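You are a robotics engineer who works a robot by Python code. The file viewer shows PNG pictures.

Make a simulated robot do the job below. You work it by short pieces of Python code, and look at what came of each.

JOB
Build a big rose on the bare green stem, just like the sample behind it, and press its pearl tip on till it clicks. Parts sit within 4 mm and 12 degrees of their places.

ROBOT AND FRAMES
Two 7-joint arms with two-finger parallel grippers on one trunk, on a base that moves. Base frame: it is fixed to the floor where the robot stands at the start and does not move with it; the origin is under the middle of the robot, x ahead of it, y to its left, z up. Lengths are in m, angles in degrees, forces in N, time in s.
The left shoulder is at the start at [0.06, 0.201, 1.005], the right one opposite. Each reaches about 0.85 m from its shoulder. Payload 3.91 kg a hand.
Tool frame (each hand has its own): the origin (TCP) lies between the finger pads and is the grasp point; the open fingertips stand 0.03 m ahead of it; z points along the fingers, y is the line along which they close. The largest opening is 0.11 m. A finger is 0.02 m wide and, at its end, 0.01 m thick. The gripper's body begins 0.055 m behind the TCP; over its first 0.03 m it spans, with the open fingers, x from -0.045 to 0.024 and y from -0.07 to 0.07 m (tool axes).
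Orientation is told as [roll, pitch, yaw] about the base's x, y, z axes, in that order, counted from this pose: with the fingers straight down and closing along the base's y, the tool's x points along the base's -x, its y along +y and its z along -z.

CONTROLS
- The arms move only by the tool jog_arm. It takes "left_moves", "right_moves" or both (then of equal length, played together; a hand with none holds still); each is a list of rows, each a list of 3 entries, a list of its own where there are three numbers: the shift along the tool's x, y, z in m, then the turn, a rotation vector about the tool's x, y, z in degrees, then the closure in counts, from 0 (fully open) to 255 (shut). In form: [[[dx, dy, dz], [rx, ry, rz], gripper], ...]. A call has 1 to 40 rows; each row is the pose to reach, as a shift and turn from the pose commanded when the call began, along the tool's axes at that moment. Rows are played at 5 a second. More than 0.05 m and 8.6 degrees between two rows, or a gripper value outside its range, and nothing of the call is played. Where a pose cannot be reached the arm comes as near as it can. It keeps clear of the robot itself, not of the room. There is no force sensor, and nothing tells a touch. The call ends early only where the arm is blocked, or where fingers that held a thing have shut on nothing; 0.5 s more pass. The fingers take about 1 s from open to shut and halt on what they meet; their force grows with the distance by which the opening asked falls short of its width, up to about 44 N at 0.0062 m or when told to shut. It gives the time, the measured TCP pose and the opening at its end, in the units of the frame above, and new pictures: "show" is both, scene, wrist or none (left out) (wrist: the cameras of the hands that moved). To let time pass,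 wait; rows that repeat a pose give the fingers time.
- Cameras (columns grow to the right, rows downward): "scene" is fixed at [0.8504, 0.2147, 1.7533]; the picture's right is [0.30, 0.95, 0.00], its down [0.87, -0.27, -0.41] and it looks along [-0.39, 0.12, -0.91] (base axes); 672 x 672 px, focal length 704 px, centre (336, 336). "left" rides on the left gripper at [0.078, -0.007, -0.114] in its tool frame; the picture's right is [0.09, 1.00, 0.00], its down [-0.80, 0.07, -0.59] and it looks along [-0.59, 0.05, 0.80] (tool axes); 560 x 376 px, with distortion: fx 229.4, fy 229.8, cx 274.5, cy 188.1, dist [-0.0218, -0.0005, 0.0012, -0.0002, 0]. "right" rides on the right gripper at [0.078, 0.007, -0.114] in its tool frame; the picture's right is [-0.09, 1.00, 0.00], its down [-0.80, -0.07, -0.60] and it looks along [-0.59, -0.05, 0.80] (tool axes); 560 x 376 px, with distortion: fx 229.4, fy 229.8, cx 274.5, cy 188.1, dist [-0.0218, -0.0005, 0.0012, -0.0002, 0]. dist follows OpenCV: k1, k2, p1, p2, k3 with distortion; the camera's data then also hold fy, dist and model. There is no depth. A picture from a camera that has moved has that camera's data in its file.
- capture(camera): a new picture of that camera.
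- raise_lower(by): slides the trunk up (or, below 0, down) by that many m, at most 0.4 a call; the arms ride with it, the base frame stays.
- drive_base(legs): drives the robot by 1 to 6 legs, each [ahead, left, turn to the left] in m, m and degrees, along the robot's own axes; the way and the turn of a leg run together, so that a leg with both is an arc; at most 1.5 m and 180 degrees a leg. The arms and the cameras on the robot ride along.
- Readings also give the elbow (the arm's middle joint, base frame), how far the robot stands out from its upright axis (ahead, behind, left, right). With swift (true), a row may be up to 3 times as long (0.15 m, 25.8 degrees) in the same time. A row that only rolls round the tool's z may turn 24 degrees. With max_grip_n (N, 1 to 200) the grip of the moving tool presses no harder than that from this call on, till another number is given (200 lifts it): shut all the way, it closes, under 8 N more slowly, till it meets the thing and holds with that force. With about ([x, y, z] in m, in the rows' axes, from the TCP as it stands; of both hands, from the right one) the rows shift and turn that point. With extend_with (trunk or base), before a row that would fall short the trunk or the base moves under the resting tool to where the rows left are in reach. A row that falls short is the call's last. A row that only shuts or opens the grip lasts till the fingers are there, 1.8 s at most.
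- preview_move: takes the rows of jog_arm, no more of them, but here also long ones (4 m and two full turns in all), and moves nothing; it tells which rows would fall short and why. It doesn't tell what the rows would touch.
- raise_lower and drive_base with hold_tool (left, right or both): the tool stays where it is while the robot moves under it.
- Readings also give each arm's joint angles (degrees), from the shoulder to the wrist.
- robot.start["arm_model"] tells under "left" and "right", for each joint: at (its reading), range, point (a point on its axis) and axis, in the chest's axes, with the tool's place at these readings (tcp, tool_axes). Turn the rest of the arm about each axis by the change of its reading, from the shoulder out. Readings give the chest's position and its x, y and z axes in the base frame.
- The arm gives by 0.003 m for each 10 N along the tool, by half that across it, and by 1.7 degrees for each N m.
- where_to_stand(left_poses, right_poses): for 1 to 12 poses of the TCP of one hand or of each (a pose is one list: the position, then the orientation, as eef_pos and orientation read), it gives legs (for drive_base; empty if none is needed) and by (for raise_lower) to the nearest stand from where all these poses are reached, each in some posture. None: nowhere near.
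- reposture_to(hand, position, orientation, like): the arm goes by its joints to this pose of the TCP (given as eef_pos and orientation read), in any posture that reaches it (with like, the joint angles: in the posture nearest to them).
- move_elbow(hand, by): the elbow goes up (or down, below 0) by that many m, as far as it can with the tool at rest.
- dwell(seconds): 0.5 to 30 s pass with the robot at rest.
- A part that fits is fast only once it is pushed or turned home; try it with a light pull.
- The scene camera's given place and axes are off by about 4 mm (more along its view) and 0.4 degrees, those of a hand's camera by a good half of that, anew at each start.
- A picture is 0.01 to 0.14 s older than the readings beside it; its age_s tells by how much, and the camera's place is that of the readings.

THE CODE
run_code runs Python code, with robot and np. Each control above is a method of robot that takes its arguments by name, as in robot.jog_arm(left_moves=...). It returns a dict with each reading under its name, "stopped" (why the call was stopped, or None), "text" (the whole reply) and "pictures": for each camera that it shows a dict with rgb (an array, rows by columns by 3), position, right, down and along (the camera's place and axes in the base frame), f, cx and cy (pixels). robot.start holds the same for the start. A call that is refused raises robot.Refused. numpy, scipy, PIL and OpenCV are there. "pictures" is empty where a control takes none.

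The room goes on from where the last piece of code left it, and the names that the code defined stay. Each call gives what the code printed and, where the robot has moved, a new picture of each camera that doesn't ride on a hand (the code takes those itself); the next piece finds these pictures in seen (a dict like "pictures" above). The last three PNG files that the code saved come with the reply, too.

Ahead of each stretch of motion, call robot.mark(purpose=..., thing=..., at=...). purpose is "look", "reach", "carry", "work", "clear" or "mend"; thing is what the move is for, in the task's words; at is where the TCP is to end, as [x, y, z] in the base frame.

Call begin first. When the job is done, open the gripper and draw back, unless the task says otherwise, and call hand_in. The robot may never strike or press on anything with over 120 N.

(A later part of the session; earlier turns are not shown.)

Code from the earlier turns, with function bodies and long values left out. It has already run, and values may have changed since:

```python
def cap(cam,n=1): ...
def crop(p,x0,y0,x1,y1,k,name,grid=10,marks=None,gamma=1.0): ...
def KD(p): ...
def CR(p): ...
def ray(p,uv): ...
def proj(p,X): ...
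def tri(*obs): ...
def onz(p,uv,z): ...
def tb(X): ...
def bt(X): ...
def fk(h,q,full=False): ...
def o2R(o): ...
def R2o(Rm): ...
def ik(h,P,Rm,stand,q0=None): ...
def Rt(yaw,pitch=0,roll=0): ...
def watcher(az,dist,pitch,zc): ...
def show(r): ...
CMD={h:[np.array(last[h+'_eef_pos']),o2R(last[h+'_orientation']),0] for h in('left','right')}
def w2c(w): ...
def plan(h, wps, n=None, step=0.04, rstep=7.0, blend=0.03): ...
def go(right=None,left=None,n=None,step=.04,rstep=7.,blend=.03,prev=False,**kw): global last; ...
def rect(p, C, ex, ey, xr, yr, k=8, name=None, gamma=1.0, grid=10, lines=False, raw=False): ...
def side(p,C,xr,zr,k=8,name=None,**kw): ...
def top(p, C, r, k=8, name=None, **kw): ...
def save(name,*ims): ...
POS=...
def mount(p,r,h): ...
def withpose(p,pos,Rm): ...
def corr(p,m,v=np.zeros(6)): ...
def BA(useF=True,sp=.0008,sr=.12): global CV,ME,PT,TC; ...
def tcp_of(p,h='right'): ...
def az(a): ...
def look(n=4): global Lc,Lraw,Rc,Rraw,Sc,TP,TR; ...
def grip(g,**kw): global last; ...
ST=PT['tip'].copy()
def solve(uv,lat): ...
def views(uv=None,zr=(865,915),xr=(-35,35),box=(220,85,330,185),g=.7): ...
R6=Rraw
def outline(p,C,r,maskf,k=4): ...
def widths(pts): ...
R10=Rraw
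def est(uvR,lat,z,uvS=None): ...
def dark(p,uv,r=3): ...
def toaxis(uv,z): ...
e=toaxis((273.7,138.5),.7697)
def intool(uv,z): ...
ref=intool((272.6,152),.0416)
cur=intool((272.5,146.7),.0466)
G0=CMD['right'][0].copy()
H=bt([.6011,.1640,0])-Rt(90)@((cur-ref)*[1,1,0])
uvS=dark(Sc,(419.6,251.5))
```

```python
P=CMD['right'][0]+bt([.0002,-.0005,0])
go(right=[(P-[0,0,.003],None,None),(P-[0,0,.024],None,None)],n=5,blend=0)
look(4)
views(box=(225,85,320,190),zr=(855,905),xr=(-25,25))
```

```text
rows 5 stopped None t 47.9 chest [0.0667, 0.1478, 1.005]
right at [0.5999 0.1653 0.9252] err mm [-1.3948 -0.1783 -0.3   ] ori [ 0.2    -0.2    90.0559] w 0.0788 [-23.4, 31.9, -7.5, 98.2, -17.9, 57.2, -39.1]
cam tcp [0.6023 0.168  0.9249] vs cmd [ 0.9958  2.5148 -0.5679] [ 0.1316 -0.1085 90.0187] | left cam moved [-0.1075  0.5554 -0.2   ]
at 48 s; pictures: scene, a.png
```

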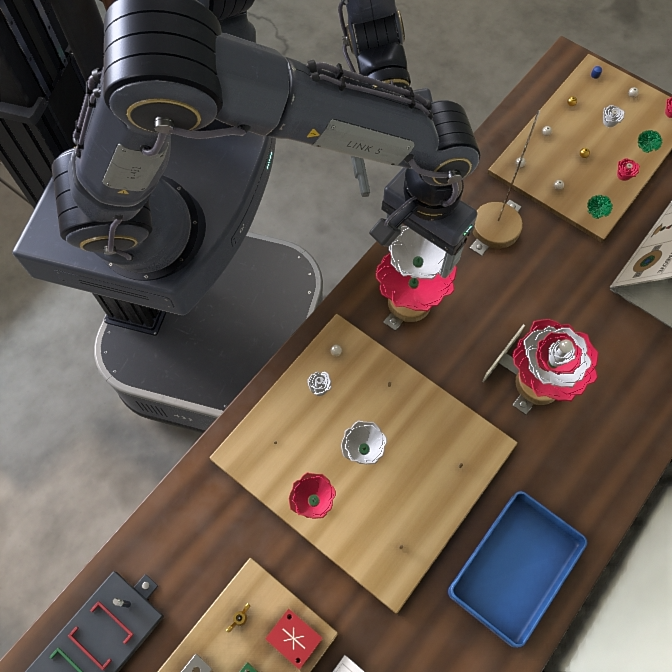

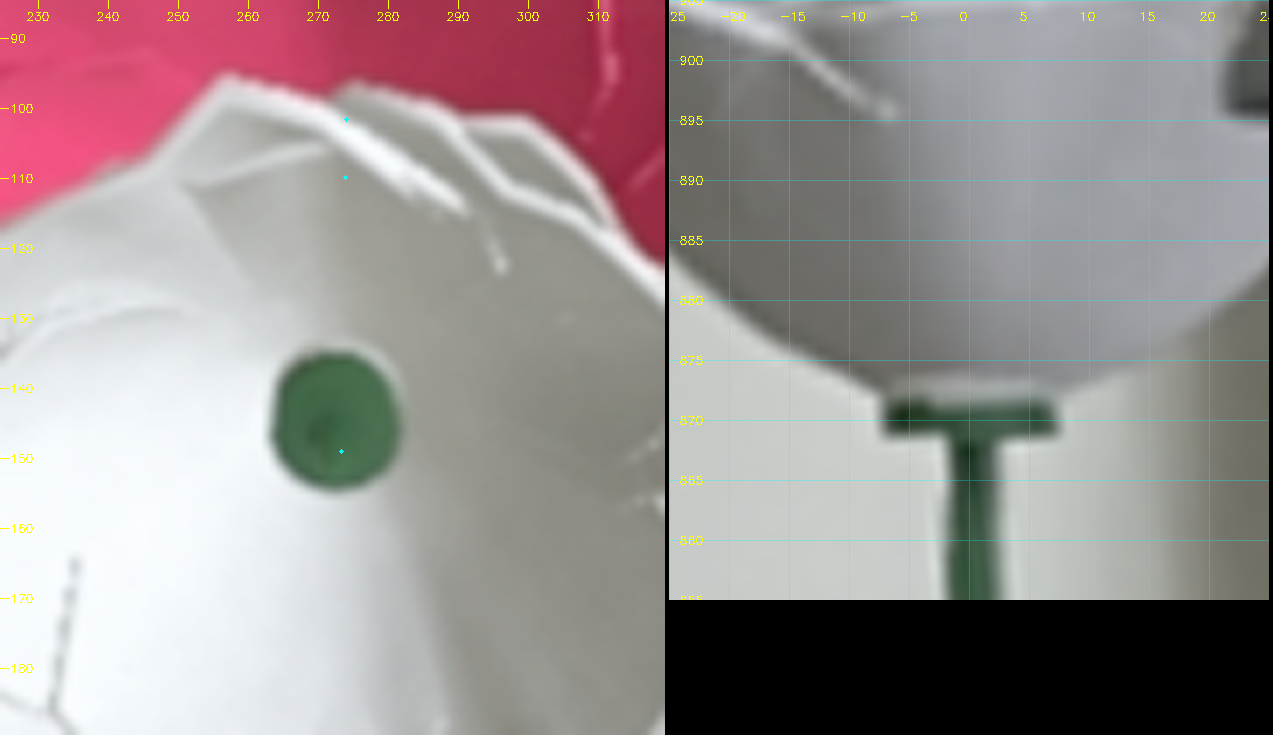

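```python
P=CMD['right'][0]
go(right=[(P+bt([-.0003,.0001,-.01]),None,None),(P+bt([-.0003,.0003,-.0508]),None,None)],step=.014,blend=.005)
look(4)
views(box=(195,65,350,220),zr=(795,895),xr=(-35,50))
a=top(CV['S'],POS['sred']+[0,0,.037],45,7,gamma=.8,lines=True)
SP=tri((CV['S'],(565.7,345.7)),(corr(R10,ME['right']),(23.3,174.3)),(CV['L2'],(353.3,120.6)));print(SP,tb(SP[0]));SP=SP[0]
b=top(CV['S'],[SP[0],SP[1],.863],45,7,gamma=.8,lines=True)
save('b.png',a,b)
```

```text
rows 5 stopped None t 49.2 chest [0.0667, 0.1478, 1.005]
right at [0.6022 0.1643 0.8745] err mm [ 1.1737 -1.4076 -0.2   ] ori [ 0.2    -0.1    90.1559] w 0.0788 [-21.4, 37.0, -8.1, 100.9, -19.0, 49.1, -38.5]
cam tcp [0.6008 0.1661 0.8752] vs cmd [-0.2793  0.3386  0.4697] [ 0.249  -0.146  90.1187] | left cam moved [-0.1075  0.5554 -0.2   ]
(array([0.5902, 0.6128, 0.8871]), [[-0.2, 0.5], [1.0, -1.0], [0.5, 0.8]]) [0.8321 0.1774 0.8871]
at 49 s; pictures: scene, b.png
```

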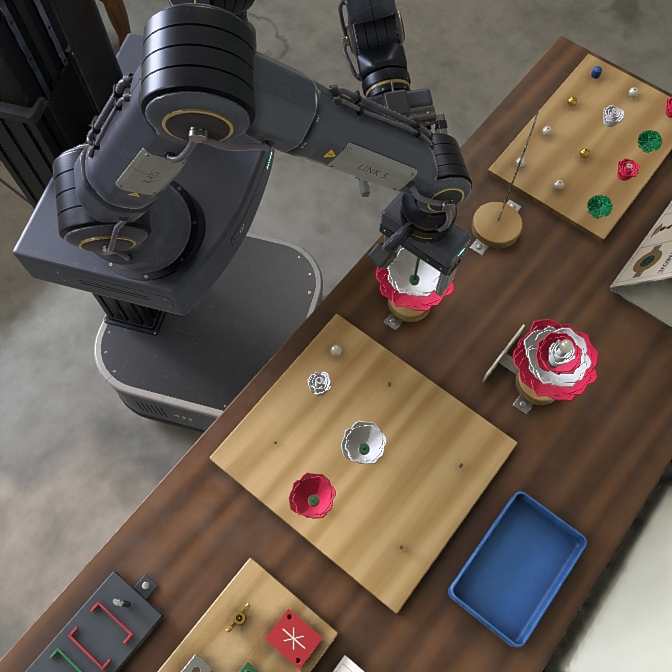

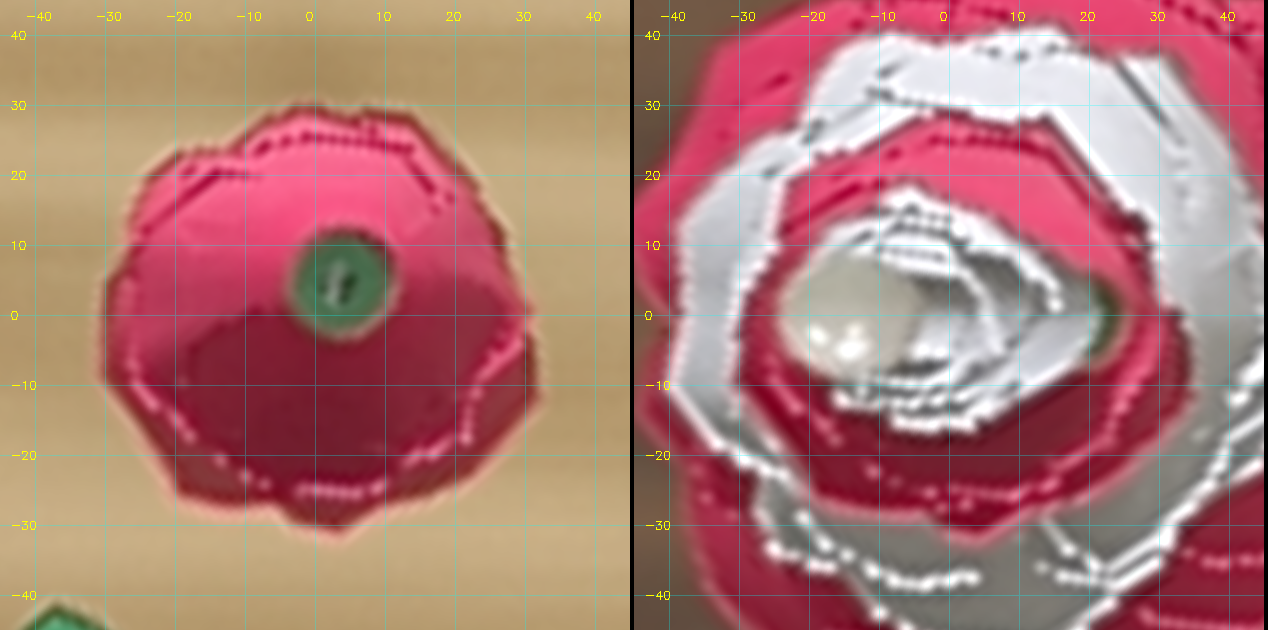

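```python
save('a.png',crop(Rc,195,65,350,220,5,None),side(Lc,ST,(-60,60),(795,895),7,lines=True,gamma=.7))
```

```text
at 49 s; pictures: a.png
```

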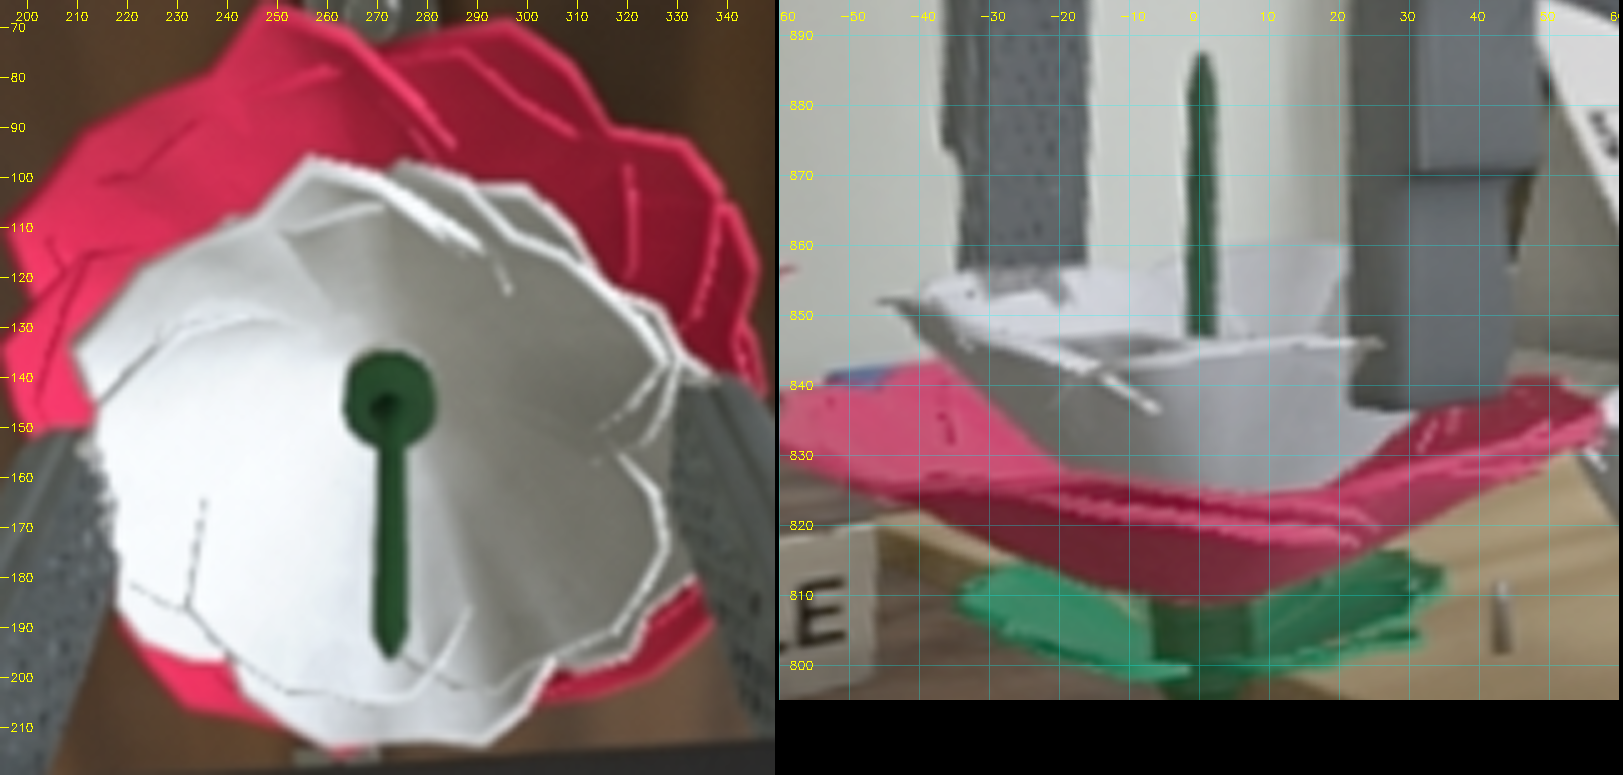

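```python
P0=CMD['right'][0].copy();print(tb(P0))
robot.mark(purpose='clear',thing='middle white petal cup',at=[P0[0],P0[1],.945])
grip(42)
G=POS['sred']+bt([-.001,-.0005,0]);G[2]=.838
robot.mark(purpose='reach',thing='small red petal cup',at=[G[0],G[1],.8205])
go(right=[([P0[0],P0[1],.945],None,42),(G+bt([-.005,.02,.075]),None,75),(G,None,75)],step=.035,blend=.03)
look(6);R14=Rraw
crop(Rc,190,90,360,215,7,'a.png',grid=10,marks=[proj(Rc,POS['sred']+[0,0,.0097])])
save('b.png',side(Lc,ST,(-70,70),(780,900),5,lines=True,gamma=.7),side(Lc,SP,(-70,70),(780,900),5,lines=True,gamma=.7))
```

```text
[0.601  0.1657 0.8747]
grip 0.0919 None [0.6025 0.1645 0.8747] 49.8
rows 17 stopped None t 53.7 chest [0.0679, 0.1468, 1.0041]
right at [ 0.6821 -0.1705  0.8346] err mm [ 0.1459 -0.8333 -3.4   ] ori [ 0.1     0.     90.2559] w 0.0771 [19.5, 27.4, -18.0, 99.2, -11.9, 43.5, -93.5]
cam tcp [ 0.6828 -0.169   0.8359] vs cmd [ 0.8528  0.6485 -2.0961] [ 0.158   0.0568 90.2352] | left cam moved [ 0.2486 -0.1679 -0.3   ]
at 54 s; pictures: scene, a.png, b.png
```

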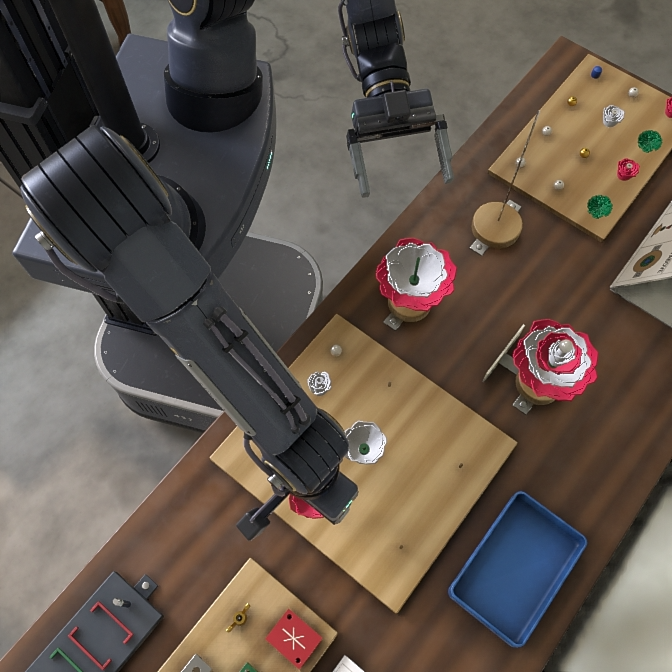

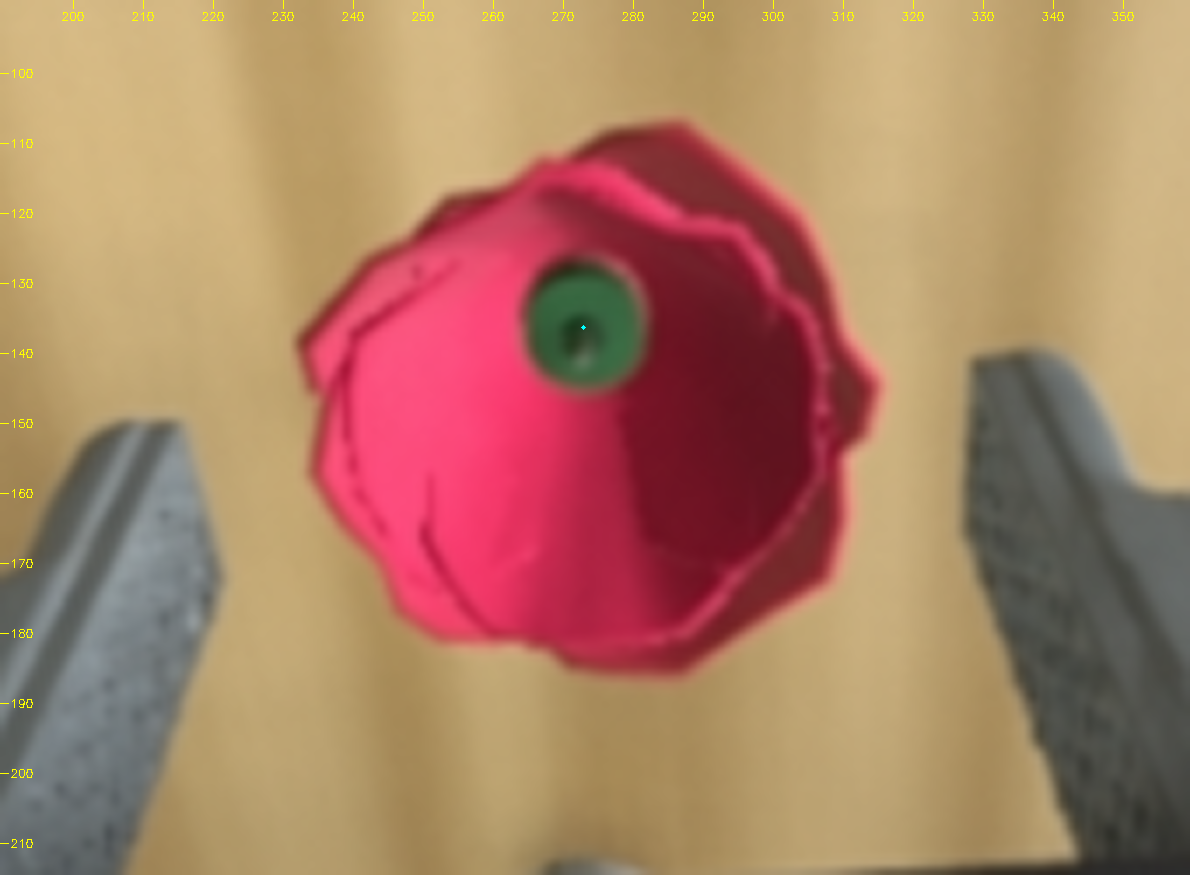

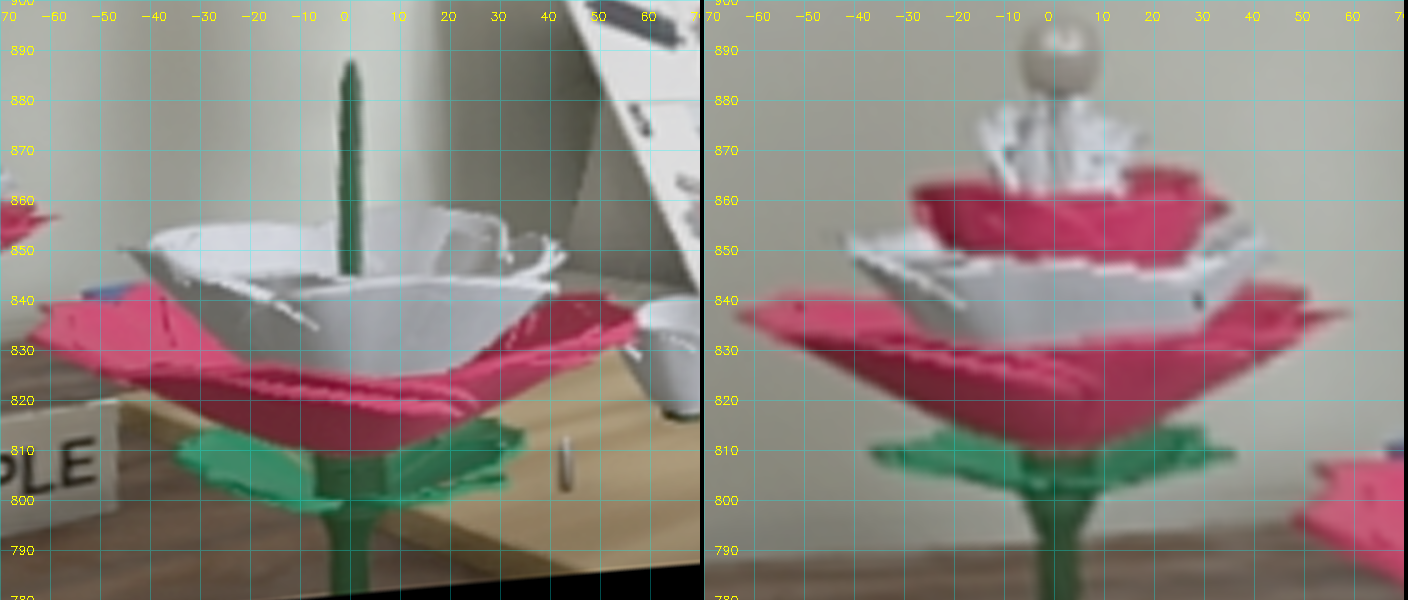

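```python
e=toaxis((272.8,137.3),.7692)
go(right=[(CMD['right'][0]+e*.7-[0,0,.015],None,None)],n=3)
grip(255,max_grip_n=10)
look(6);R15=Rraw
crop(Rc,190,90,360,215,7,'a.png',grid=10,marks=[proj(Rc,POS['sred']+[0,0,.0092])])
```

```text
hub [ 0.683  -0.1679  0.7692] e [0.4188 1.1656 0.    ]
rows 3 stopped None t 54.6 chest [0.0679, 0.1468, 1.0041]
right at [ 0.6831 -0.1687  0.8213] err mm [ 0.8895  0.0639 -1.7   ] ori [ 0.1     0.1    90.2559] w 0.0771 [20.2, 29.3, -17.8, 99.4, -11.8, 41.3, -93.5]
grip 0.0526 None [ 0.683  -0.1684  0.8217] 56.8
cam tcp [ 0.6846 -0.1682  0.8224] vs cmd [ 2.4154  0.6619 -0.6394] [ 0.4067 -0.2251 90.3207] | left cam moved [ 0.1657 -0.112  -0.2   ]
at 57 s; pictures: scene, a.png
```

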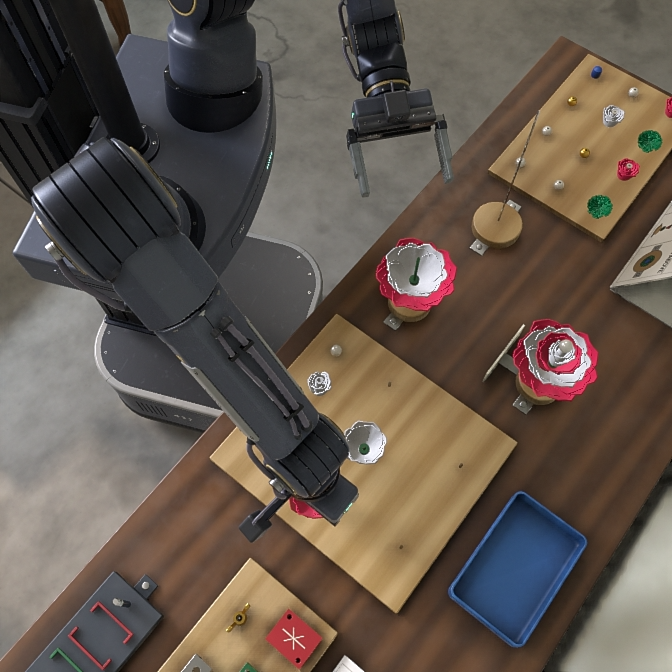

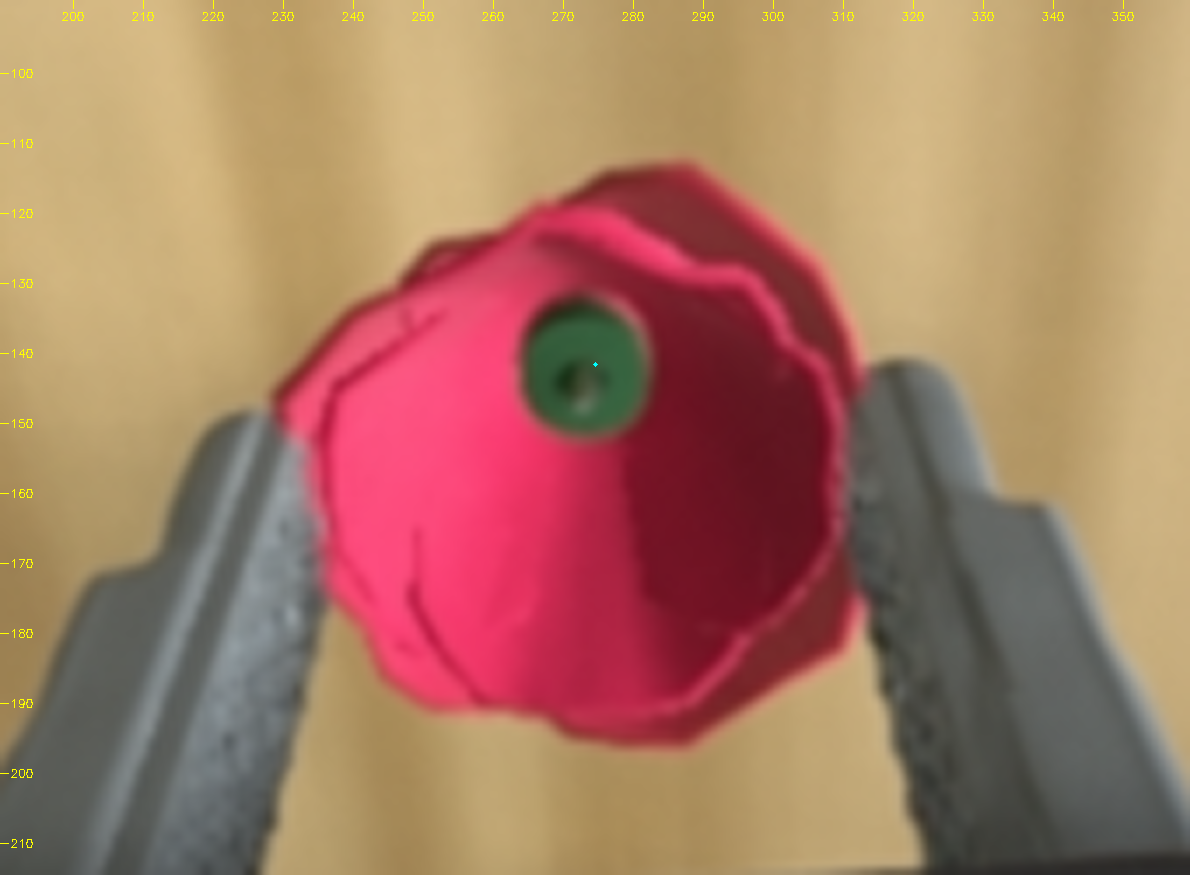

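```python
ref=intool((272.5,146.3),.0466);cur=intool((272.8,144),.0511);print(ref,cur)
G0=CMD['right'][0].copy()
H=bt([.6010,.1654,0])-Rt(90)@((cur-ref)*[1,1,0]);H[2]=.954;print(tb(H))
robot.mark(purpose='carry',thing='small red petal cup onto the stem',at=[H[0],H[1],.887])
go(right=[(G0+[0,0,.1],None,None),(H+bt([.002,-.012,.025]),None,None),(H,None,None)],step=.03,blend=.03)
look(6);R16=Rraw
views(box=(225,35,320,170),zr=(875,915),xr=(-25,25))
crop(Sc,395,225,445,275,14,'b.png',grid=5)
```

```text
[ 0.0004 -0.0003  0.0466] [ 0.0002 -0.0001  0.0511]
[0.6012 0.1651 0.954 ]
rows 19 stopped None t 61.2 chest [0.066, 0.1476, 1.0045]
right at [0.6015 0.1648 0.9541] err mm [ 0.3946 -0.3733  0.1   ] ori [ 0.3    -0.1    90.2559] w 0.0526 [-23.4, 29.2, -5.8, 96.1, -18.0, 62.4, -39.1]
cam tcp [0.6    0.1655 0.9546] vs cmd [-1.1402  0.3974  0.561 ] [ 0.417  -0.1532 90.2337] | left cam moved [-0.1635  0.4725 -0.2   ]
at 61 s; pictures: scene, a.png, b.png
```

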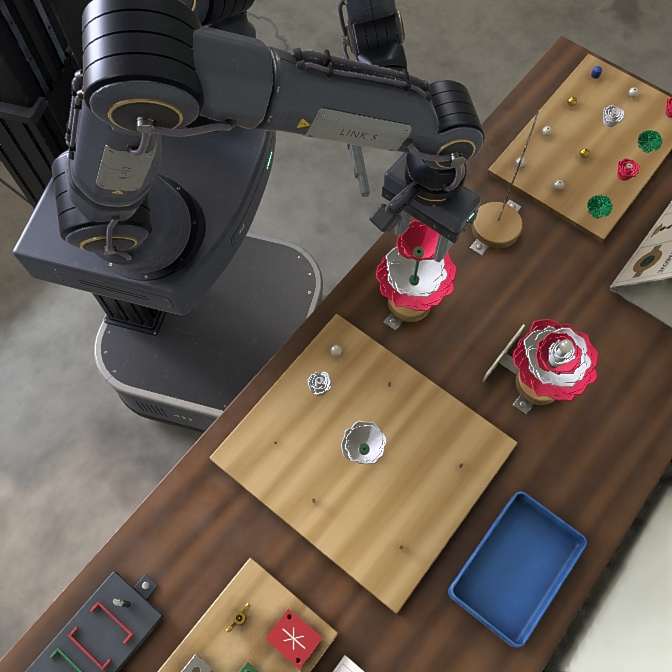

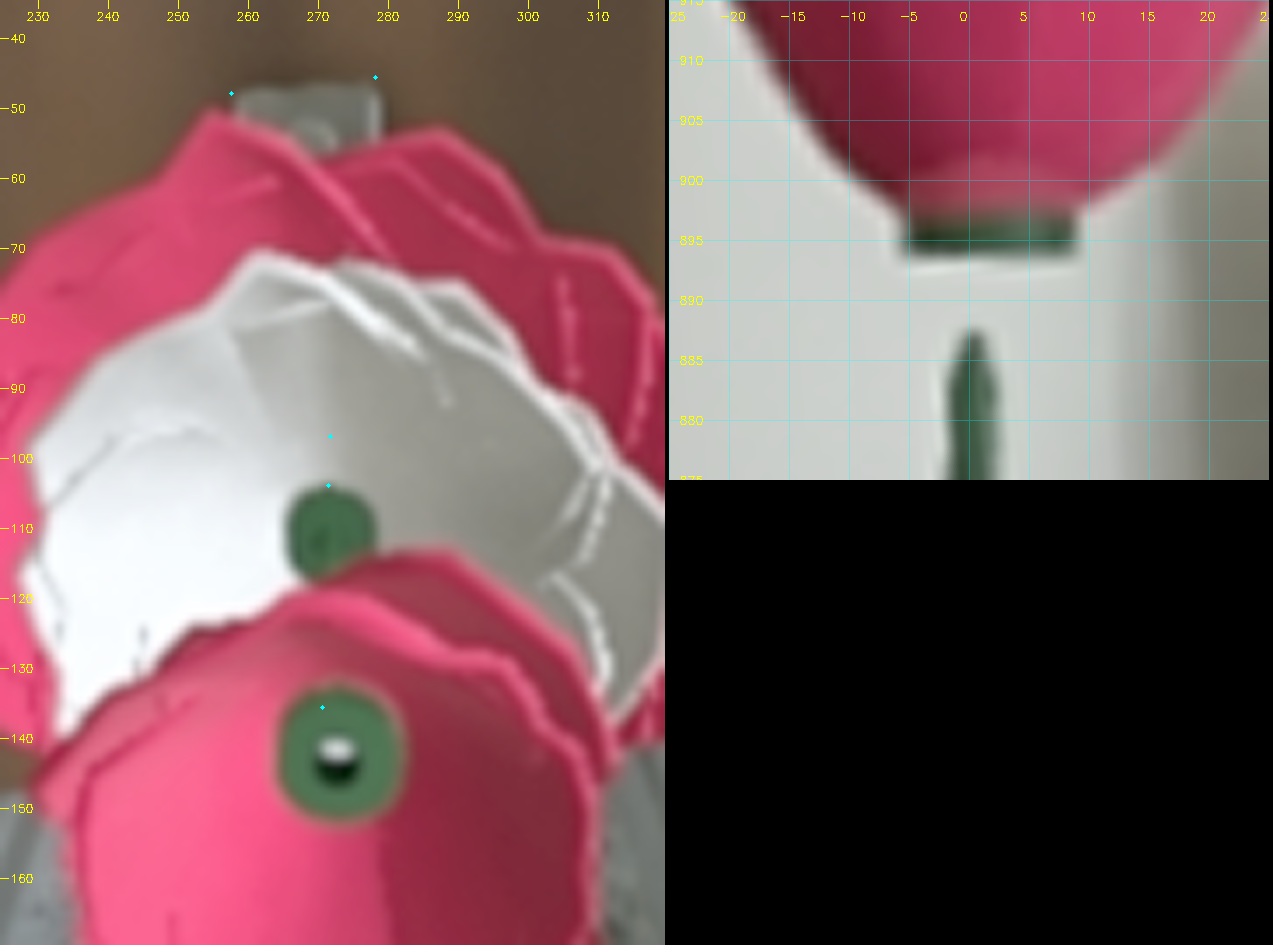

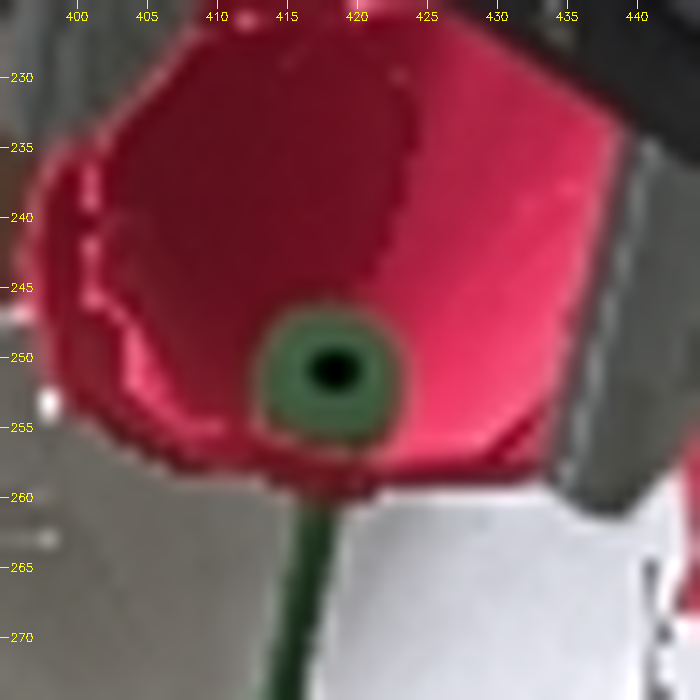

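```python
uvS=dark(Sc,(418.4,251));print(uvS)
est((272.9,143.4),1.35,.9032,uvS)
```

```text
[418.4487 250.9815]
own+side [-2.1782  0.0484 15.3138] 0.9025422414830968
own+z [-2.2087 -0.2662 15.9716] lat 1.6120088536396595
scene+z [-1.4603 -0.2265 15.9716] lat 1.1046797611838506
at 61 s; pictures: none, as the robot has not moved
```

```python
P=CMD['right'][0]+bt([.0012,.0003,0])
go(right=[(P-[0,0,.003],None,None),(P-[0,0,.025],None,None)],n=5,blend=0)
look(4)
views(box=(225,85,320,190),zr=(855,905),xr=(-25,25))
```

```text
rows 5 stopped None t 63.2 chest [0.0659, 0.1477, 1.0045]
right at [0.6009 0.1646 0.9283] err mm [-1.4996 -0.8077 -0.7   ] ori [ 0.3    -0.2    90.2559] w 0.0526 [-22.2, 31.5, -6.1, 97.8, -18.4, 58.1, -39.1]
cam tcp [0.6022 0.1659 0.9277] vs cmd [-0.1174  0.4342 -1.2544] [ 0.4147 -0.2878 90.2337] | left cam moved [-0.1904  0.6114 -0.2   ]
at 63 s; pictures: scene, a.png
```

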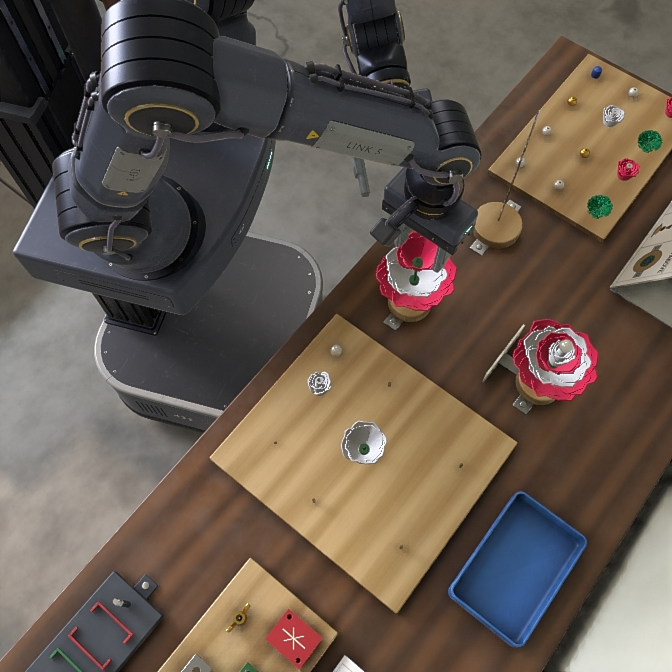

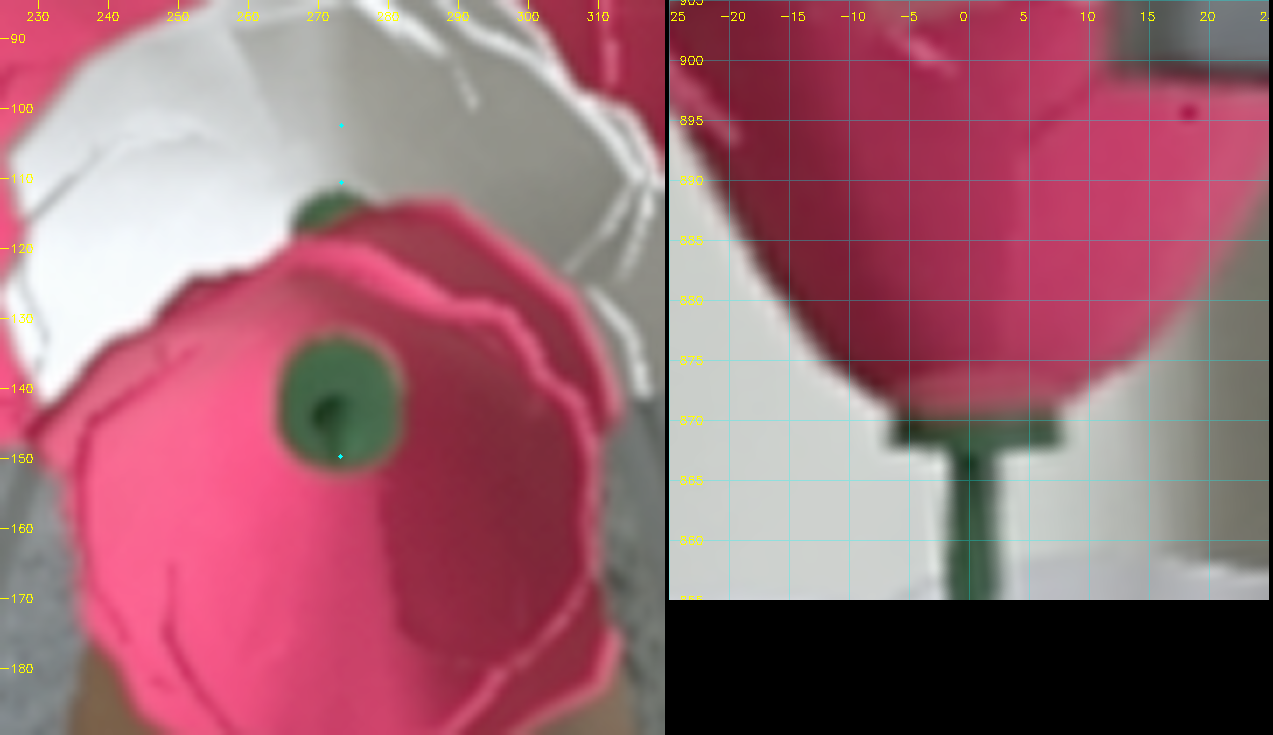

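```python
P=CMD['right'][0]
go(right=[(P+bt([-.0006,.0006,-.008]),None,None),(P+bt([-.0006,.0008,-.0415]),None,None)],step=.013,blend=.005)
look(4)
save('a.png',crop(Rc,195,65,350,220,5,None),side(Lc,ST,(-60,60),(795,895),7,lines=True,gamma=.7))
bud=tri((CV['S'],(318.8,379.6)),(corr(R6,ME['right']),(514.3,231)));print(bud,tb(bud[0]));bud=bud[0]
save('b.png',top(CV['S'],[bud[0],bud[1],.80],25,12,gamma=1.3,lines=True),top(CV['S'],[SP[0],SP[1],.875],25,12,gamma=1.3,lines=True))
save('c.png',crop(R6,465,185,545,265,8,None),crop(R10,0,110,90,200,8,None,gamma=1.5))
```

```text
rows 4 stopped None t 64.5 chest [0.066, 0.1478, 1.0045]
right at [0.6024 0.165  0.8857] err mm [ 0.6837 -1.2292 -1.8   ] ori [ 0.3    -0.1    90.2559] w 0.0526 [-20.9, 35.7, -6.7, 100.3, -19.5, 51.3, -38.2]
cam tcp [0.6018 0.166  0.886 ] vs cmd [ 0.0306 -0.2291 -1.5435] [ 0.4235 -0.0772 90.2103] | left cam moved [-0.1075  0.5554 -0.2   ]
(array([0.509 , 0.2963, 0.8059]), [[-0.2, 0.1], [-0.3, 0.2]]) [ 0.5876 -0.0395  0.8059]
at 65 s; pictures: scene, a.png, b.png, c.png
```

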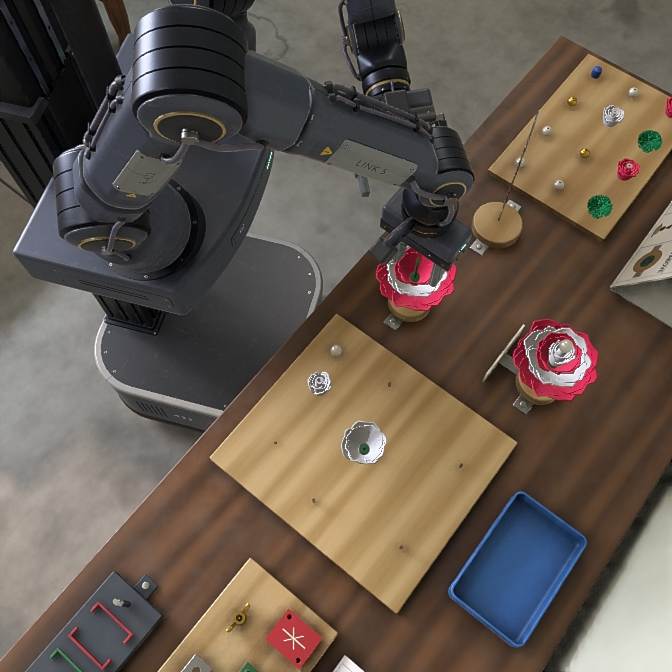

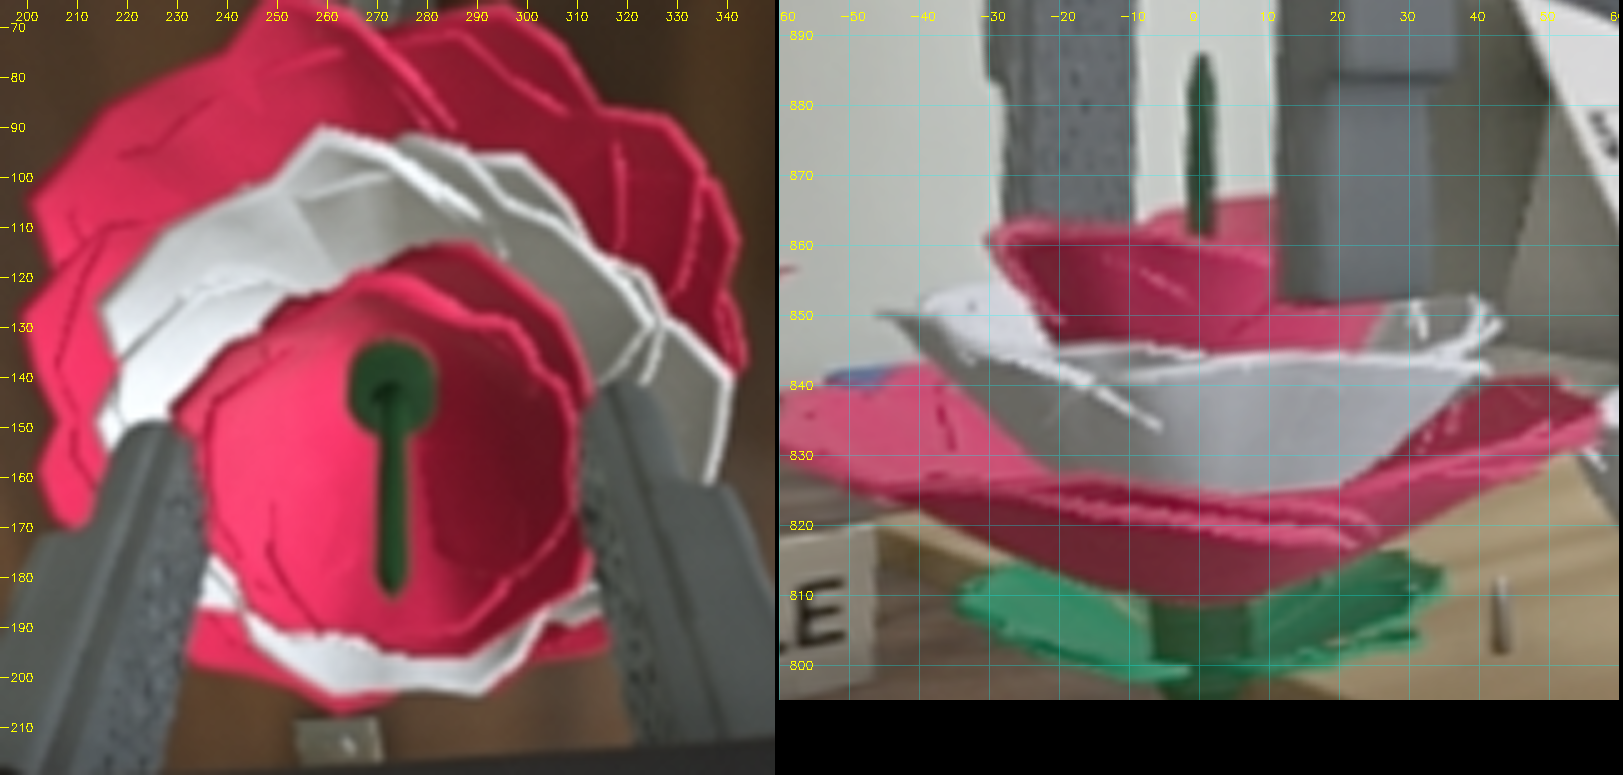

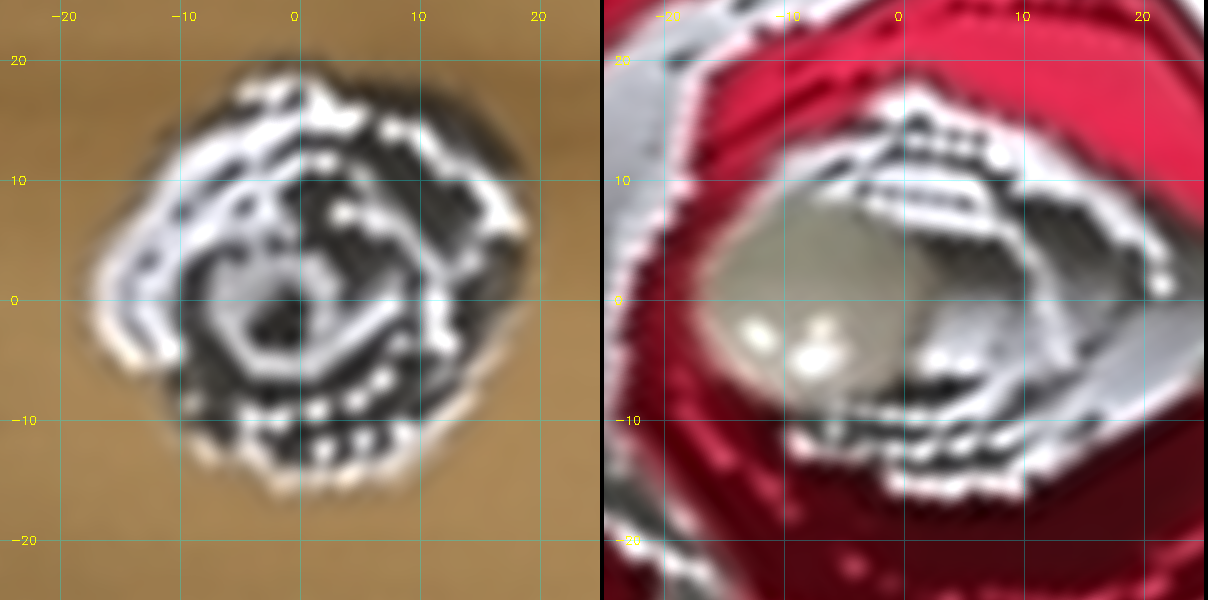

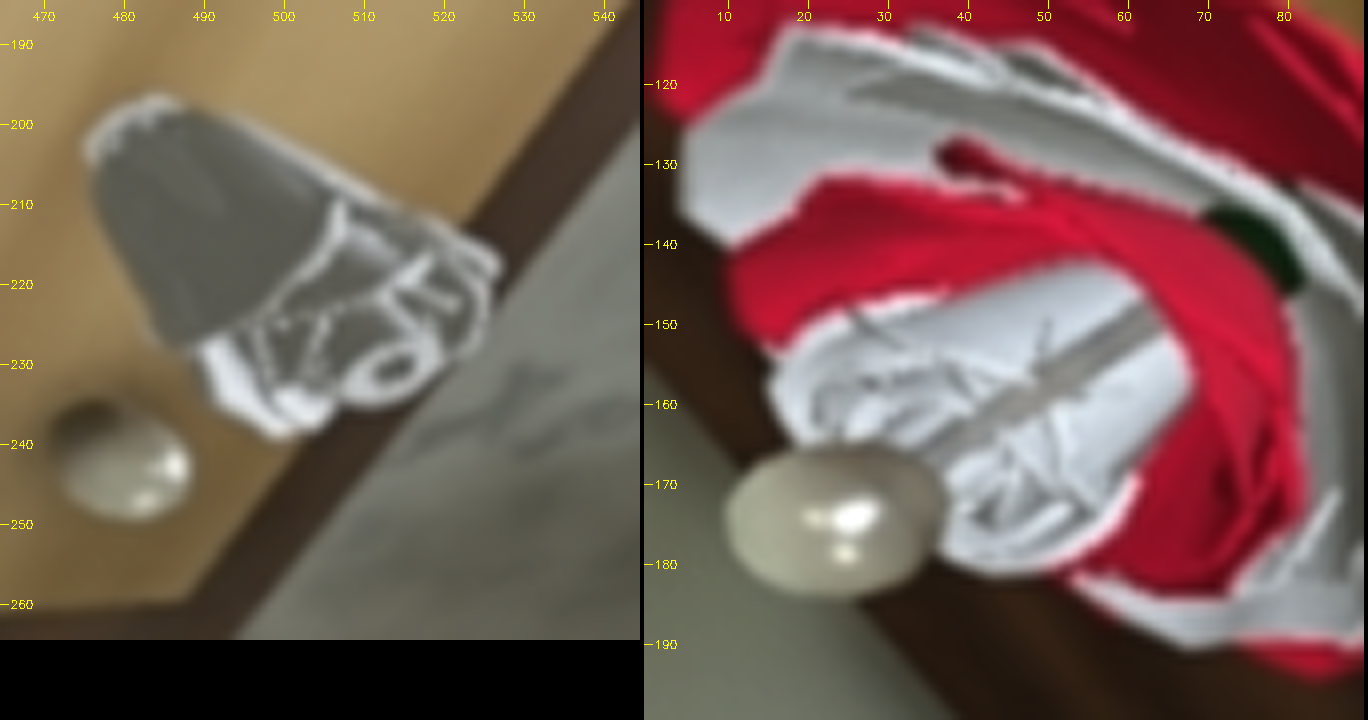

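```python
P0=CMD['right'][0].copy();print(tb(P0))
robot.mark(purpose='clear',thing='small red petal cup',at=[P0[0],P0[1],.945])
grip(105)
G=bud+bt([-.0005,0,0]);G[2]=.842
robot.mark(purpose='reach',thing='white bud',at=[G[0],G[1],.82])
go(right=[([P0[0],P0[1],.945],None,105),(G+bt([0,.02,.065]),None,140),(G,None,140)],step=.035,blend=.03)
look(6);R17=Rraw
crop(Rc,220,110,330,190,10,'a.png',grid=10,marks=[proj(Rc,bud)],gamma=1.4)
save('b.png',side(Lc,ST,(-70,70),(780,900),5,lines=True,gamma=.7),side(Lc,bud,(-40,40),(750,830),8,lines=True,gamma=.8))
```

```text
[0.6018 0.1662 0.8875]
grip 0.0643 None [0.602  0.1649 0.8864] 65.4
rows 11 stopped None t 68.8 chest [0.0663, 0.1473, 1.0045]
right at [ 0.5876 -0.0405  0.8407] err mm [ 0.5263 -1.0662 -1.3   ] ori [-0.1    -0.1    90.1559] w 0.0496 [0.5, 21.0, -15.0, 121.6, -24.8, 35.2, -61.0]
cam tcp [ 0.5873 -0.0389  0.842 ] vs cmd [0.1981 0.518  0.0179] [-0.0789 -0.006  90.1802] | left cam moved [ 0.112   0.1657 -0.2   ]
at 69 s; pictures: scene, a.png, b.png
```

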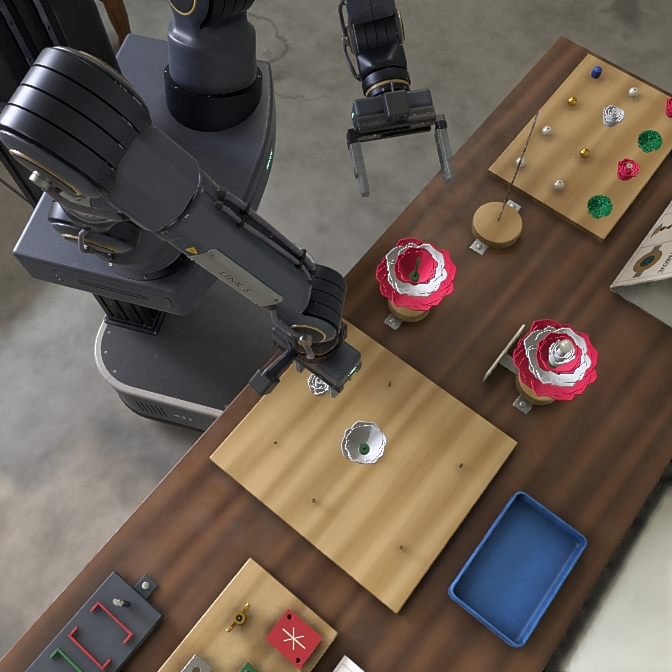

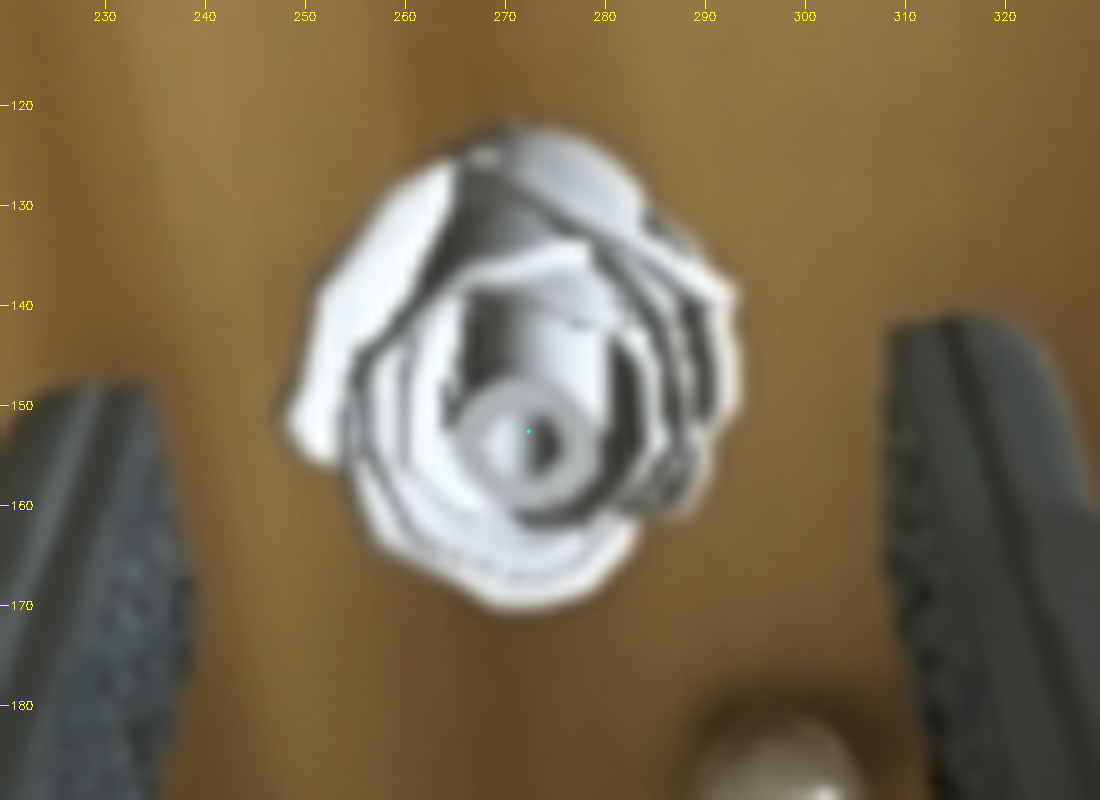

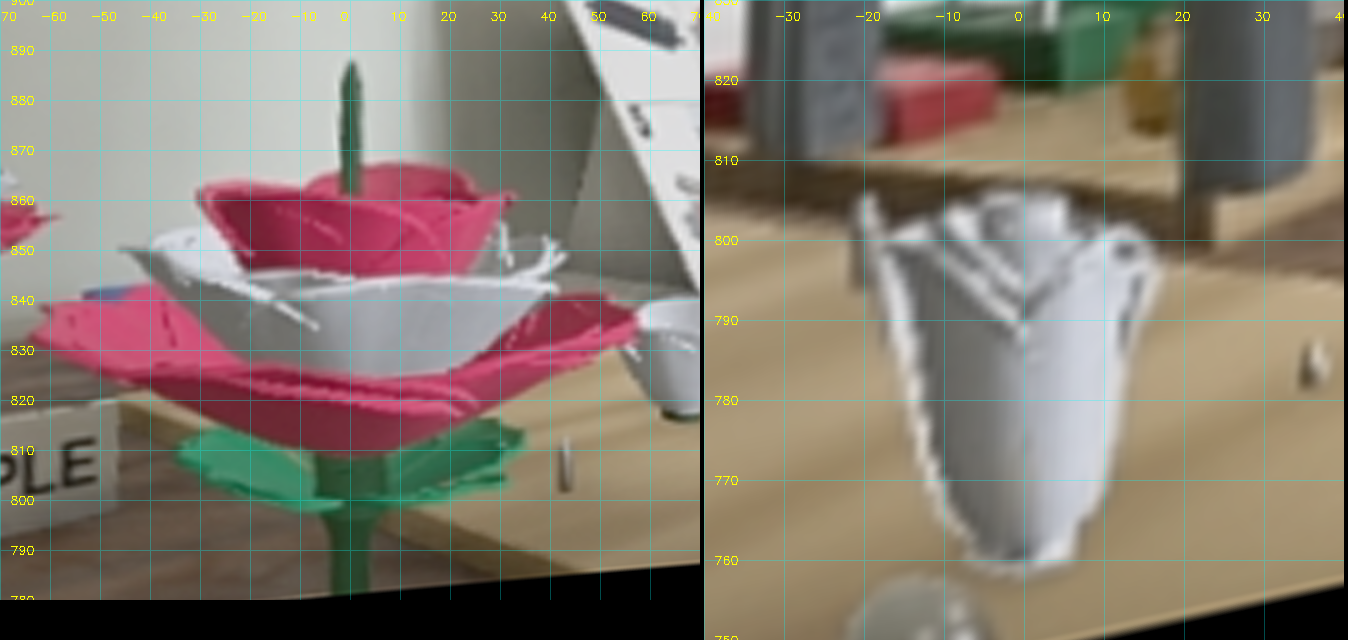

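```python
e=toaxis((272.0,153.8),.805)
go(right=[(CMD['right'][0]+e*.7-[0,0,.0213],None,None)],n=3)
grip(255,max_grip_n=10)
look(6);R18=Rraw
crop(Rc,220,110,330,200,9,'a.png',grid=10,marks=[proj(Rc,bud)],gamma=1.4)
save('b.png',side(Lc,bud,(-40,40),(750,830),8,lines=True,gamma=.8))
```

```text
hub [ 0.588 -0.038  0.805] e [0.6285 0.9246 0.    ]
rows 3 stopped None t 69.8 chest [0.0664, 0.1474, 1.0045]
right at [ 0.5879 -0.0391  0.8169] err mm [ 0.317  -0.3003 -3.8   ] ori [ 0.      0.     90.1559] w 0.0496 [1.6, 25.0, -15.5, 121.8, -25.5, 30.9, -60.4]
grip 0.0311 None [ 0.5883 -0.0389  0.8181] 71.5
cam tcp [ 0.5881 -0.0372  0.8179] vs cmd [ 0.5707  1.6413 -2.8153] [ 0.1804 -0.0779 90.1892] | left cam moved [ 0.112   0.1657 -0.2   ]
at 72 s; pictures: scene, a.png, b.png
```

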